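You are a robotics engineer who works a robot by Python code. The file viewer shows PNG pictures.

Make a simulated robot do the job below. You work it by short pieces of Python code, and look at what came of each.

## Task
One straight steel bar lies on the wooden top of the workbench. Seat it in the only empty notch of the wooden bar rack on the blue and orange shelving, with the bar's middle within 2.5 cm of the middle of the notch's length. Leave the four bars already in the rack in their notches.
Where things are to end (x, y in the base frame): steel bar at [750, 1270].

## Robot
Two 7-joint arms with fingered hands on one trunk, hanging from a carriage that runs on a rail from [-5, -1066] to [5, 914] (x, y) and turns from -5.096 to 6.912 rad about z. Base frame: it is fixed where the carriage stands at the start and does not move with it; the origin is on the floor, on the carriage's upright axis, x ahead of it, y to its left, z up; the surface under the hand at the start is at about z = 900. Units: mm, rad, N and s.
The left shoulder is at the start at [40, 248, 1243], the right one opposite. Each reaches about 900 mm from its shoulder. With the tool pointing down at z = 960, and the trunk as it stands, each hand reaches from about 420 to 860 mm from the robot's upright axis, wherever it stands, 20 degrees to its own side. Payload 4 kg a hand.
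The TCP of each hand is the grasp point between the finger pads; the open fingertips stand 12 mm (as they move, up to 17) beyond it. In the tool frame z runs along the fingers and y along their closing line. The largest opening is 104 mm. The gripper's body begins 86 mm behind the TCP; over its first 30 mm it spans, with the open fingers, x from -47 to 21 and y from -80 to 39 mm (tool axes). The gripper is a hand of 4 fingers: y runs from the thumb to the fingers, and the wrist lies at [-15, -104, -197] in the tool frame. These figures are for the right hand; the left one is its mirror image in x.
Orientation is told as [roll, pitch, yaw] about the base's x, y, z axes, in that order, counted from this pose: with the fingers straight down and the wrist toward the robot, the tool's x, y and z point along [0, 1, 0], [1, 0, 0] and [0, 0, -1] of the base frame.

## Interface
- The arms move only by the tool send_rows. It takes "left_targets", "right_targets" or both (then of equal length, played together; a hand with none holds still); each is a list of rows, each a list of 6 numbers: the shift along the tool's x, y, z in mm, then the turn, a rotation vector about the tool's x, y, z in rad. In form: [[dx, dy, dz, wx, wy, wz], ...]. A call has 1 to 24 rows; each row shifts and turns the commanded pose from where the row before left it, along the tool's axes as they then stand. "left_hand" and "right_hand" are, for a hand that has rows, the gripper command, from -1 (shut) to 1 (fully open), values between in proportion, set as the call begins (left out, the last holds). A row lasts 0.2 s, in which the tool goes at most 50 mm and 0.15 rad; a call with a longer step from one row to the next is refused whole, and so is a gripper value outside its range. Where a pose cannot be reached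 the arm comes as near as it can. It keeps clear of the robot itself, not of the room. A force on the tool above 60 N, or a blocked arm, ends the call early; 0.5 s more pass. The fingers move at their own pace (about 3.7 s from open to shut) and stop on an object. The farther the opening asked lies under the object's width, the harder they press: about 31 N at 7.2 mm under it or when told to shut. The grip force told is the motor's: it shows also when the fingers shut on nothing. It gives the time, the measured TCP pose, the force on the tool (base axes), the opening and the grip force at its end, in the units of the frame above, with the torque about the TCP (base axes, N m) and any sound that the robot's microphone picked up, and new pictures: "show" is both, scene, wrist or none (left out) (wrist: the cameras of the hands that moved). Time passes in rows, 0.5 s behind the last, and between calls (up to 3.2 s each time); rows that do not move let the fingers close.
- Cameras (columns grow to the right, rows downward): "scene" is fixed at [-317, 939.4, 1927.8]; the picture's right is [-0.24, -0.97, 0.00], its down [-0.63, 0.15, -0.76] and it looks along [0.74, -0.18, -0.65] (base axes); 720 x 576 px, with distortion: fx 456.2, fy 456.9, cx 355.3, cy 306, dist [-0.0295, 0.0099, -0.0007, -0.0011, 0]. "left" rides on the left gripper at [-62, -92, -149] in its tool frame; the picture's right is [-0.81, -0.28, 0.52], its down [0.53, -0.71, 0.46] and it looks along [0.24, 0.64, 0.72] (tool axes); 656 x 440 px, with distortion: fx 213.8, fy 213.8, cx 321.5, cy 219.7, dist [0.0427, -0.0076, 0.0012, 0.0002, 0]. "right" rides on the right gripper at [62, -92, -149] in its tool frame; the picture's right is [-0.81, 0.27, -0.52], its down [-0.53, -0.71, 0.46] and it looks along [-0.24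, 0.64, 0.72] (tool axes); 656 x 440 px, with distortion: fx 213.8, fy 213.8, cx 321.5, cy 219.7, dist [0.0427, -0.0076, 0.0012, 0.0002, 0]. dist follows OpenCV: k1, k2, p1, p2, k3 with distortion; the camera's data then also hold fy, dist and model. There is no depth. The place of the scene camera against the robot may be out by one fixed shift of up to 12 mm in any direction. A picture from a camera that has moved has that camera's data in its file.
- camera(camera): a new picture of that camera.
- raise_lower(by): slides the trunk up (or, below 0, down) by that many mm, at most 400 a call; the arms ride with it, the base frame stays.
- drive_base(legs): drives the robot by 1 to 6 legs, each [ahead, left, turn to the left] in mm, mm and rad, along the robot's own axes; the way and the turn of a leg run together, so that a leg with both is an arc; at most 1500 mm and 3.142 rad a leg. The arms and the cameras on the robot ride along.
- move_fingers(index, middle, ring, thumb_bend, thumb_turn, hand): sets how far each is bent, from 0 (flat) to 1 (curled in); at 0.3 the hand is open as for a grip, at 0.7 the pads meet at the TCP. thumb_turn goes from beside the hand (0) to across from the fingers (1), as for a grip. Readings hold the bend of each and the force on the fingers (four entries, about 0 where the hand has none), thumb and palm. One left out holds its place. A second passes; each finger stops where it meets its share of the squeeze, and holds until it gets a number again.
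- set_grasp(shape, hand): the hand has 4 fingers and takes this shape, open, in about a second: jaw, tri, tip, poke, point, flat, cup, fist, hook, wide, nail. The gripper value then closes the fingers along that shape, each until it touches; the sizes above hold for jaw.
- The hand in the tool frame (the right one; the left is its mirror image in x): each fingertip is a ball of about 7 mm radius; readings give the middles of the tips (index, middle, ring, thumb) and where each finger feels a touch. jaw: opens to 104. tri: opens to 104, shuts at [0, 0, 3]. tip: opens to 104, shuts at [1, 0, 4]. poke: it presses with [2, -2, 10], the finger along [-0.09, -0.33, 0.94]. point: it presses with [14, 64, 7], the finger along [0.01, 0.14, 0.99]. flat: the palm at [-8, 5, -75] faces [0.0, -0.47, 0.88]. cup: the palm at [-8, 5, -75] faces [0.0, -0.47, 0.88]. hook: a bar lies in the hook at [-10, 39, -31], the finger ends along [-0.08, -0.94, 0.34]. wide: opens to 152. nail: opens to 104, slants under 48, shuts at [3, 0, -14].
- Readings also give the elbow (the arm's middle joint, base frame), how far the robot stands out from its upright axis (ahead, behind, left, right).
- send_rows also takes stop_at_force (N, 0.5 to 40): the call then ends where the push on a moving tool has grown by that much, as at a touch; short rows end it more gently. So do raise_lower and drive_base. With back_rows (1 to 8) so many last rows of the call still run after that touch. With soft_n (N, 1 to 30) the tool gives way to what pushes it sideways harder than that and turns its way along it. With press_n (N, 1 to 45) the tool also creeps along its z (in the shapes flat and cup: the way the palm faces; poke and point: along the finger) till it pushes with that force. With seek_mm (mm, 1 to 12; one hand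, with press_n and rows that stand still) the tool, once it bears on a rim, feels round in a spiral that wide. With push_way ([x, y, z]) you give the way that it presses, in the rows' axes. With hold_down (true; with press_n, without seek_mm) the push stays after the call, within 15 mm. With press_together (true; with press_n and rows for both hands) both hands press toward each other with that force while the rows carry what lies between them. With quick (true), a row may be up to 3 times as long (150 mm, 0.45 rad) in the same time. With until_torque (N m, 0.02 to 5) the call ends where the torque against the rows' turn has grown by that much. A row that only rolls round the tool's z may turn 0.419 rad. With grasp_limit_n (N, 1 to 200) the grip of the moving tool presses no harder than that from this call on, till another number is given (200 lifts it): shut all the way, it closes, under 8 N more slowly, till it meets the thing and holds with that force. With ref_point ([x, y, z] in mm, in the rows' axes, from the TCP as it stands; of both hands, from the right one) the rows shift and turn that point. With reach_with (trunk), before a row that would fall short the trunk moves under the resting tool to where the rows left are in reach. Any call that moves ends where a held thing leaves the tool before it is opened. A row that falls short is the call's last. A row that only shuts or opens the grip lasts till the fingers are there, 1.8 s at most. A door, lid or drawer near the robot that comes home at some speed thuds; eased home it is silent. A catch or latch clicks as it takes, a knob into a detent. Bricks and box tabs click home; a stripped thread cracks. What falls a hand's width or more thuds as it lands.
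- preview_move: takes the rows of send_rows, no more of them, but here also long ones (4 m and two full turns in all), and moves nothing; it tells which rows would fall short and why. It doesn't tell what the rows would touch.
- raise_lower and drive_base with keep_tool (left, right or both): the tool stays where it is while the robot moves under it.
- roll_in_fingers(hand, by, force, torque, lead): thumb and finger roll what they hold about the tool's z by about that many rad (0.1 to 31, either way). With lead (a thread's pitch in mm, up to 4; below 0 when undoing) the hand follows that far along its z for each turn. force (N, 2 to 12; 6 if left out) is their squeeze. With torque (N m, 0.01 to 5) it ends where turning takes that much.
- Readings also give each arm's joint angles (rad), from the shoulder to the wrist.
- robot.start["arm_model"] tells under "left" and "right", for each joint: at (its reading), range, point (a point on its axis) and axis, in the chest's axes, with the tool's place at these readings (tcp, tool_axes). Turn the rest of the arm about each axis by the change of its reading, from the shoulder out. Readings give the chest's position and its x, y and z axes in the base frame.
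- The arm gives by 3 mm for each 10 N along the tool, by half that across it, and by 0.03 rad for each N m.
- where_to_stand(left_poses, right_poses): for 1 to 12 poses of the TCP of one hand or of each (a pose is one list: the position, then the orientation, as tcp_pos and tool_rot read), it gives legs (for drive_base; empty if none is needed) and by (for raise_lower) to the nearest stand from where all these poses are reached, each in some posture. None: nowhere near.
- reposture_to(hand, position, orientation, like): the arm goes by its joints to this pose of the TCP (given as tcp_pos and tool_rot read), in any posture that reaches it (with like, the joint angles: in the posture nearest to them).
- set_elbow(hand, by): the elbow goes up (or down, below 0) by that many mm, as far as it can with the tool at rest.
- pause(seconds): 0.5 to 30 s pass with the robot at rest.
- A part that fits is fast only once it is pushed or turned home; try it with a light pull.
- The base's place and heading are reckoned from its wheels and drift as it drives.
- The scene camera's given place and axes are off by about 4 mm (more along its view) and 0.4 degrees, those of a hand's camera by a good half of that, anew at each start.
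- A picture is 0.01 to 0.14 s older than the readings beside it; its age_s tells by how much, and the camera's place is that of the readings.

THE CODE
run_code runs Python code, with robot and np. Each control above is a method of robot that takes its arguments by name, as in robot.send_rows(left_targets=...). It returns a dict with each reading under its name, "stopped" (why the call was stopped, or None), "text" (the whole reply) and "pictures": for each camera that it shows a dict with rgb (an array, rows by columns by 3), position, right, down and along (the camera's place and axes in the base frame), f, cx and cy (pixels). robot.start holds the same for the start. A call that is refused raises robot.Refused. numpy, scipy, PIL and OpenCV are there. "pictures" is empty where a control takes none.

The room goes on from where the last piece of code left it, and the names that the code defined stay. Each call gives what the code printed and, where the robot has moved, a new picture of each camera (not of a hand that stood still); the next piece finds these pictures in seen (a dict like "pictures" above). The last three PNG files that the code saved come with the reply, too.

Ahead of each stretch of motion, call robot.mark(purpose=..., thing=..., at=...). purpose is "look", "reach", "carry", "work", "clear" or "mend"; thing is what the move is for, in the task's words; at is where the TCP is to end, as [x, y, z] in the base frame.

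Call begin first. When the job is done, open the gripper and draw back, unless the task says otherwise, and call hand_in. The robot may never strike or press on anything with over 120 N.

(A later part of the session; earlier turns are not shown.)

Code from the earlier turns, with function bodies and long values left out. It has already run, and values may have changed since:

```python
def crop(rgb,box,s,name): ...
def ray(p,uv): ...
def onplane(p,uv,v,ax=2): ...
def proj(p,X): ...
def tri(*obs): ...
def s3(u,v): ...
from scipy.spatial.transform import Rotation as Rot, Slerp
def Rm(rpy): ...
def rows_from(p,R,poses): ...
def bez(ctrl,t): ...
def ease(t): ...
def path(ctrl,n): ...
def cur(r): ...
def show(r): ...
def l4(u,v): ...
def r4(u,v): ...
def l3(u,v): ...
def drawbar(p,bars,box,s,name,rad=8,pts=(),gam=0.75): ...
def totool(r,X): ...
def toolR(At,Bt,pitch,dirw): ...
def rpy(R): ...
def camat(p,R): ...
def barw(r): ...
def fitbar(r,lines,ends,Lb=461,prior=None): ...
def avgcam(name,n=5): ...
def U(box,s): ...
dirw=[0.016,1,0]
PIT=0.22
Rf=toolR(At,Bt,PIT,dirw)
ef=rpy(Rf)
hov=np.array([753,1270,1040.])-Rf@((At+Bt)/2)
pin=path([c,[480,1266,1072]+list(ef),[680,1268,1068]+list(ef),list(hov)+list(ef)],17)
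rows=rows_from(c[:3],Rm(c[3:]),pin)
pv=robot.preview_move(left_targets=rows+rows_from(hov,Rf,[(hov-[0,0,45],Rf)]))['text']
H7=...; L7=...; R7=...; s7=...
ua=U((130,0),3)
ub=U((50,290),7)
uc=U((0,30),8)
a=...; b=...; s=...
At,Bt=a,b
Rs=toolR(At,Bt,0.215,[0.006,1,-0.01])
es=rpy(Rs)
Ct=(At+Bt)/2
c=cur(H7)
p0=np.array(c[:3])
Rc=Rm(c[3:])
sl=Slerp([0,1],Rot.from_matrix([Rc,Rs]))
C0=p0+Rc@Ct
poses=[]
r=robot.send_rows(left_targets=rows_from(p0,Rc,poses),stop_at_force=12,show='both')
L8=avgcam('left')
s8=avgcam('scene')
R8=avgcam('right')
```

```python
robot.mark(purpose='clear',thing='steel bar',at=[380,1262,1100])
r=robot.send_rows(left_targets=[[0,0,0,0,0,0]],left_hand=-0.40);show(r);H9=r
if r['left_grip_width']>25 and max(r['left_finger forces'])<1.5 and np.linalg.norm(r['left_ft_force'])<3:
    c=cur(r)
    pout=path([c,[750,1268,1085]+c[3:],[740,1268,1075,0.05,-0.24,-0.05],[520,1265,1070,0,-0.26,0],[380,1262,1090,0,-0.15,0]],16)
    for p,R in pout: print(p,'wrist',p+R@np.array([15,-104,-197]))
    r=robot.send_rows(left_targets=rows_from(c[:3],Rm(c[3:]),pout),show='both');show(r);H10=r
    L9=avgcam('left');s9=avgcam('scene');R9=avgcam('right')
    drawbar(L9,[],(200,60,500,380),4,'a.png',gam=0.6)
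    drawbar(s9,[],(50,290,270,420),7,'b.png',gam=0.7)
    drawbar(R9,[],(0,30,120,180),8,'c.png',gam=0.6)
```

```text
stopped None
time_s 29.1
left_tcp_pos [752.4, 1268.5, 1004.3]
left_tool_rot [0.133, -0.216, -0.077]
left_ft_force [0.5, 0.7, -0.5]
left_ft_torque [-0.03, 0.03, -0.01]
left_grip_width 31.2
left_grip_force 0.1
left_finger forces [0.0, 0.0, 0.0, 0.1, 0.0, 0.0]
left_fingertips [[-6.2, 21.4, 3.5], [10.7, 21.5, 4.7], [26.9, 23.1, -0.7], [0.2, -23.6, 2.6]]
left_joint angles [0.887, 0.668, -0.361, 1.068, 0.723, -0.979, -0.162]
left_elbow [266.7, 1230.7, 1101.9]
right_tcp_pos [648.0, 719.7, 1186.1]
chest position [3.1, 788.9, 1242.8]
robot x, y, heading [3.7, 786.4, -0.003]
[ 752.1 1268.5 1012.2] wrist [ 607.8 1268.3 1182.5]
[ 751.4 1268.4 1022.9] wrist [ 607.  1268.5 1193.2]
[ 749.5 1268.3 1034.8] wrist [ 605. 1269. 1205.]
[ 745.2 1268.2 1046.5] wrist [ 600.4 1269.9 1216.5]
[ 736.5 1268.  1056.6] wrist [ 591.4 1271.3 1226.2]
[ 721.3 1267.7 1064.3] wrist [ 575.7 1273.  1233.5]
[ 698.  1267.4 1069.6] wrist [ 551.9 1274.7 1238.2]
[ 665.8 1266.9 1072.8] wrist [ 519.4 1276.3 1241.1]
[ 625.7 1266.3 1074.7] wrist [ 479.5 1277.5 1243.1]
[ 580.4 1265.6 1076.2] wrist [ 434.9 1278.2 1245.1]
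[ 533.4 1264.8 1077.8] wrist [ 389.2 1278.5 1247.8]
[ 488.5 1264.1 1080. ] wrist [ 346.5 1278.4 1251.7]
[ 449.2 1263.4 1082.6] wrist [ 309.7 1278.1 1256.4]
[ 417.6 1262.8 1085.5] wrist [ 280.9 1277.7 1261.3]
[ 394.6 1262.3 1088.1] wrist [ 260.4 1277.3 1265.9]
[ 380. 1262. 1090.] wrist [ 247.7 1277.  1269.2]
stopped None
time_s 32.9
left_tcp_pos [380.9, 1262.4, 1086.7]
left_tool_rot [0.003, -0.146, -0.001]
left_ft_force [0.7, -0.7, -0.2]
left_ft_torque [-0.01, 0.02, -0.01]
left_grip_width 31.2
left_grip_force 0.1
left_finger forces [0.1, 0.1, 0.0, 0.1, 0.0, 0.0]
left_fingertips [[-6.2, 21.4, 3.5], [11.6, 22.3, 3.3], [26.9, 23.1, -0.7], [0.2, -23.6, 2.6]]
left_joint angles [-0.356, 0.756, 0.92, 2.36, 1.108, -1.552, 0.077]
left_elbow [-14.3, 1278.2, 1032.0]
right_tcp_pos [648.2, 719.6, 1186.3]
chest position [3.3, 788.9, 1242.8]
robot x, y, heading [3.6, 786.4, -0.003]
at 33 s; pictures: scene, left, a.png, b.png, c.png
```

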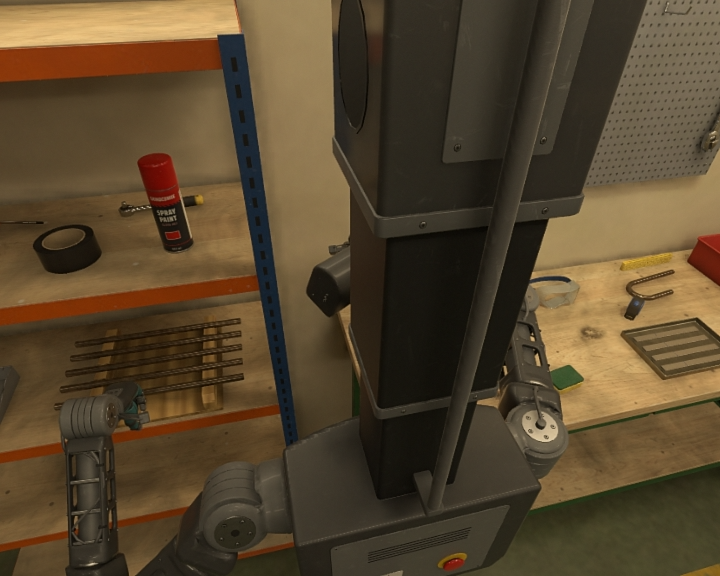

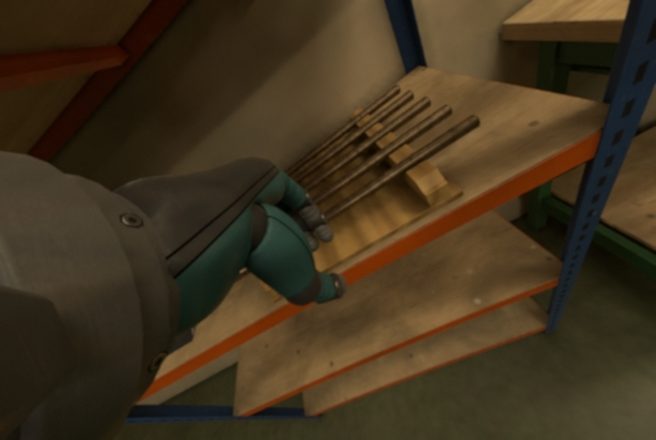

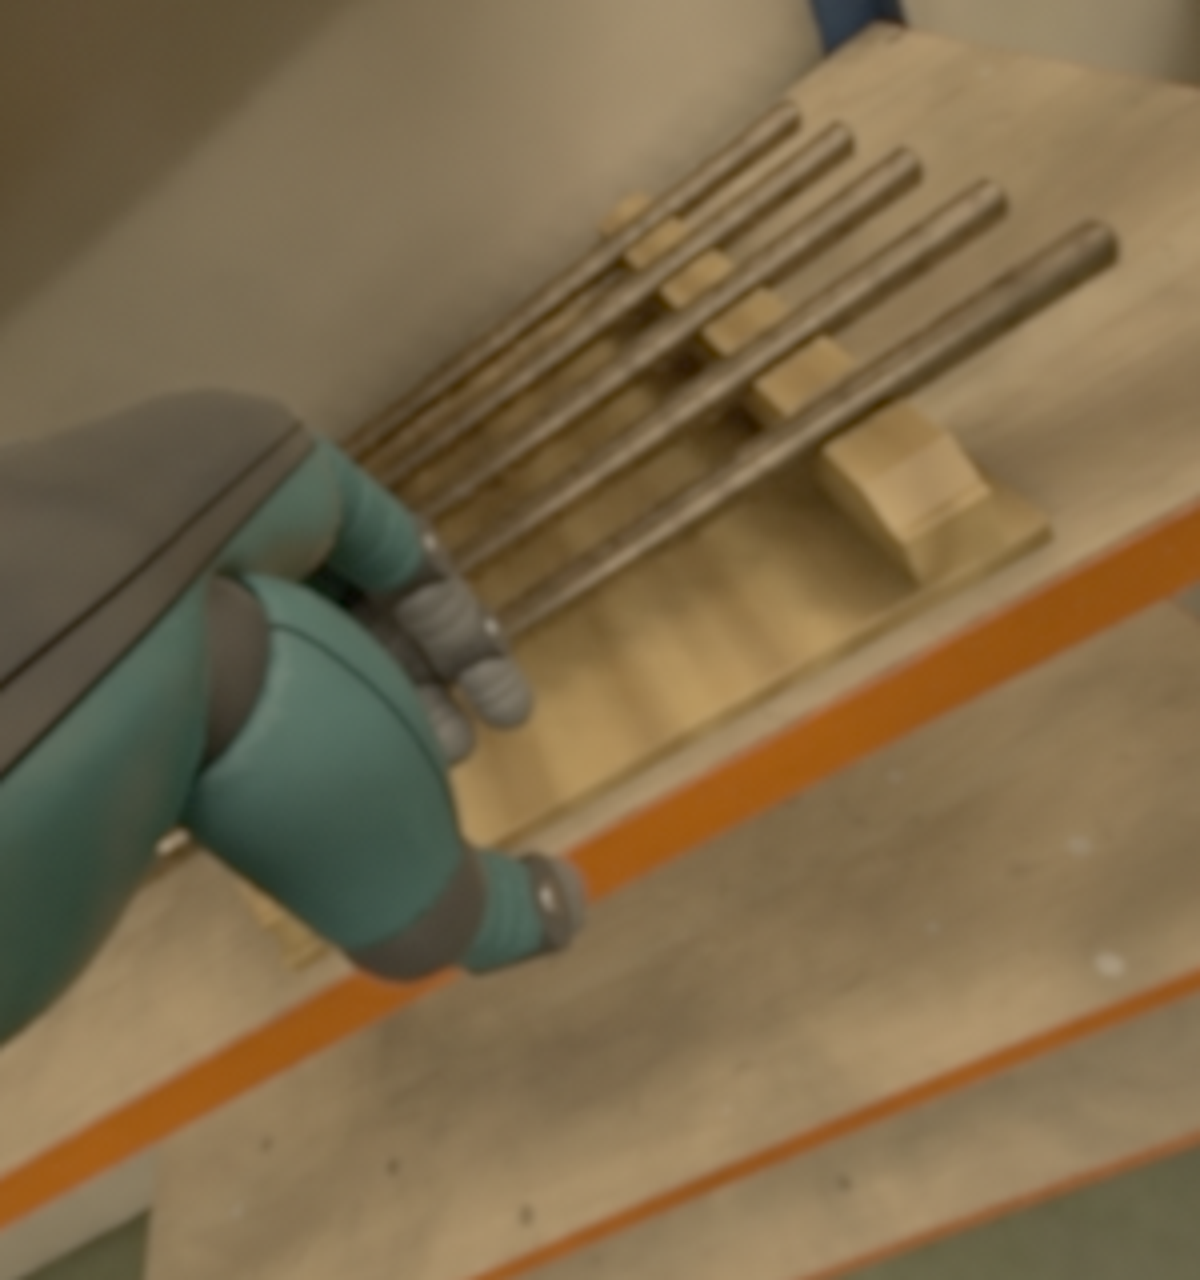

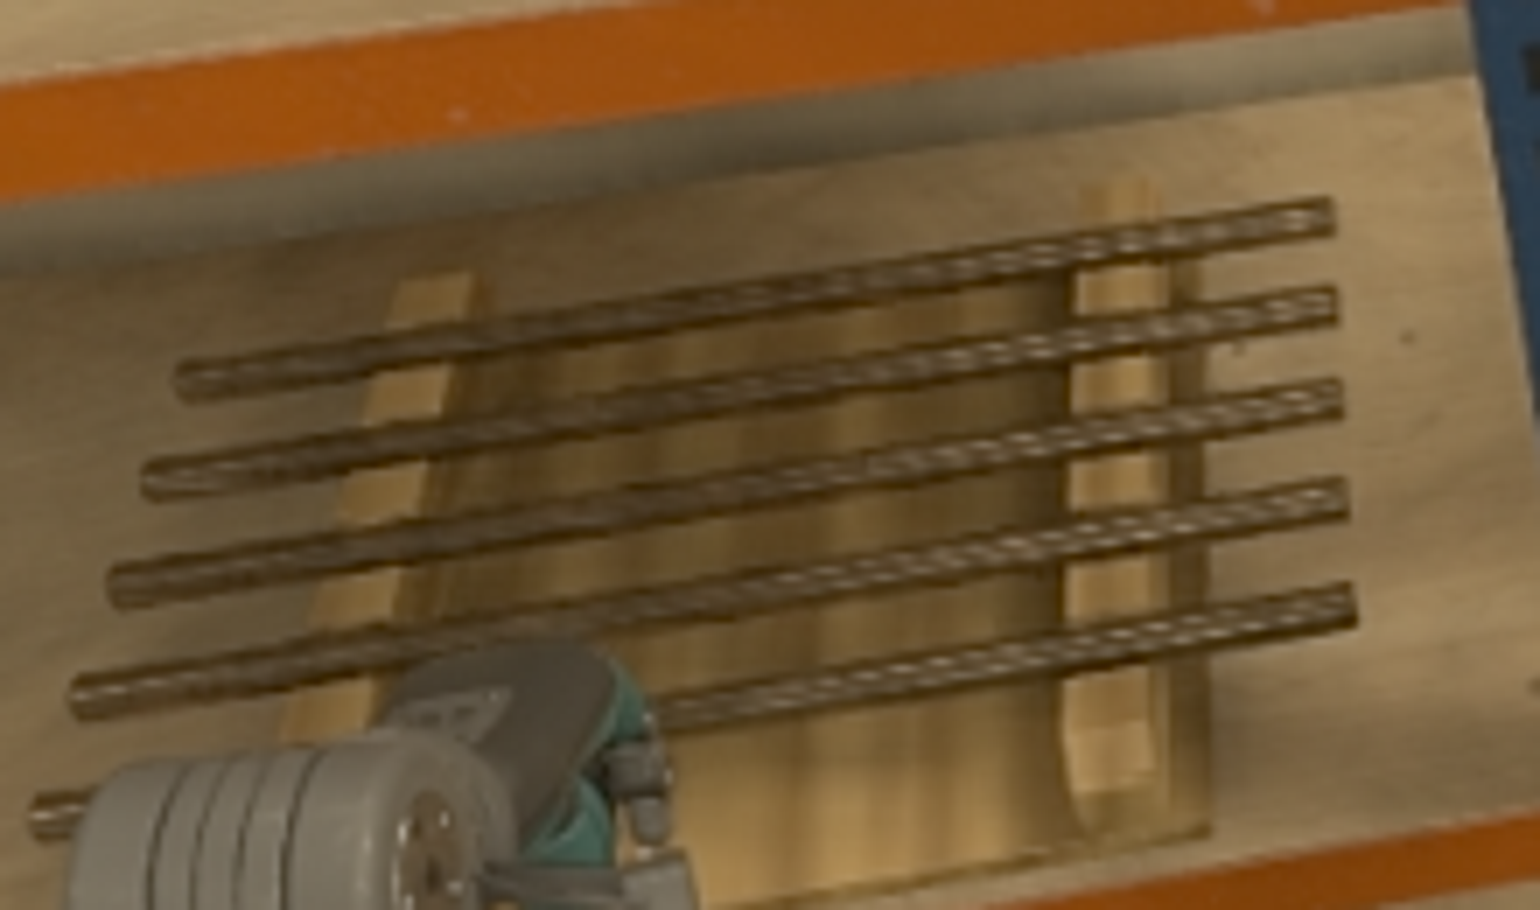

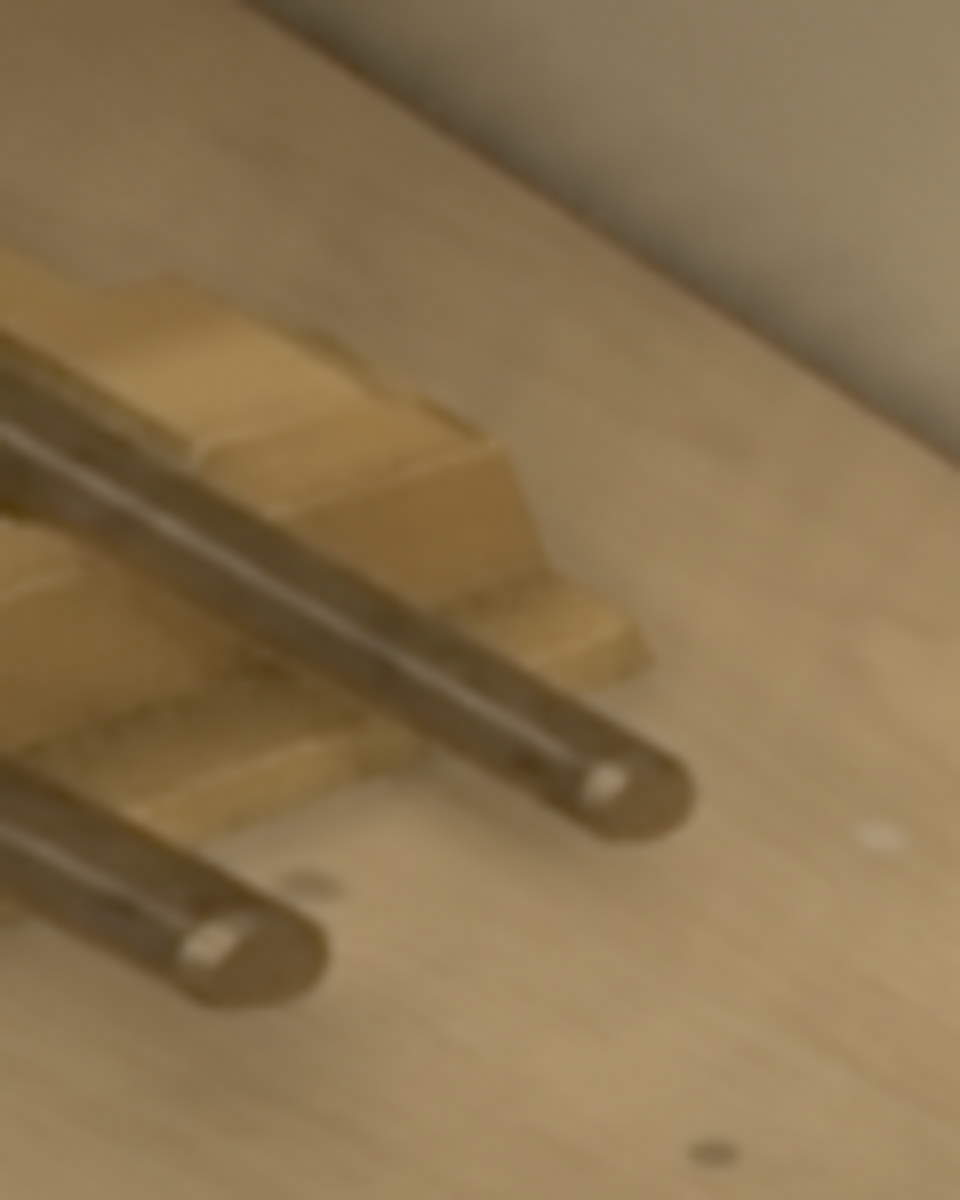

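```python
A=onplane(s9,ub(178,383),1008);B=onplane(s9,ub(1334,215),1008)
sL=onplane(s9,ub(421,350),1008);sR=onplane(s9,ub(1122,246),1008)
print('bar mid',(A+B)/2,'notch mid',(sL+sR)/2)
```

```text
bar mid [ 759.7 1268.8 1008. ] notch mid [ 758.9 1266.1 1008. ]
at 33 s; pictures: none, as the robot has not moved
```

Request:
hand_in()

```text
Handed in.
```

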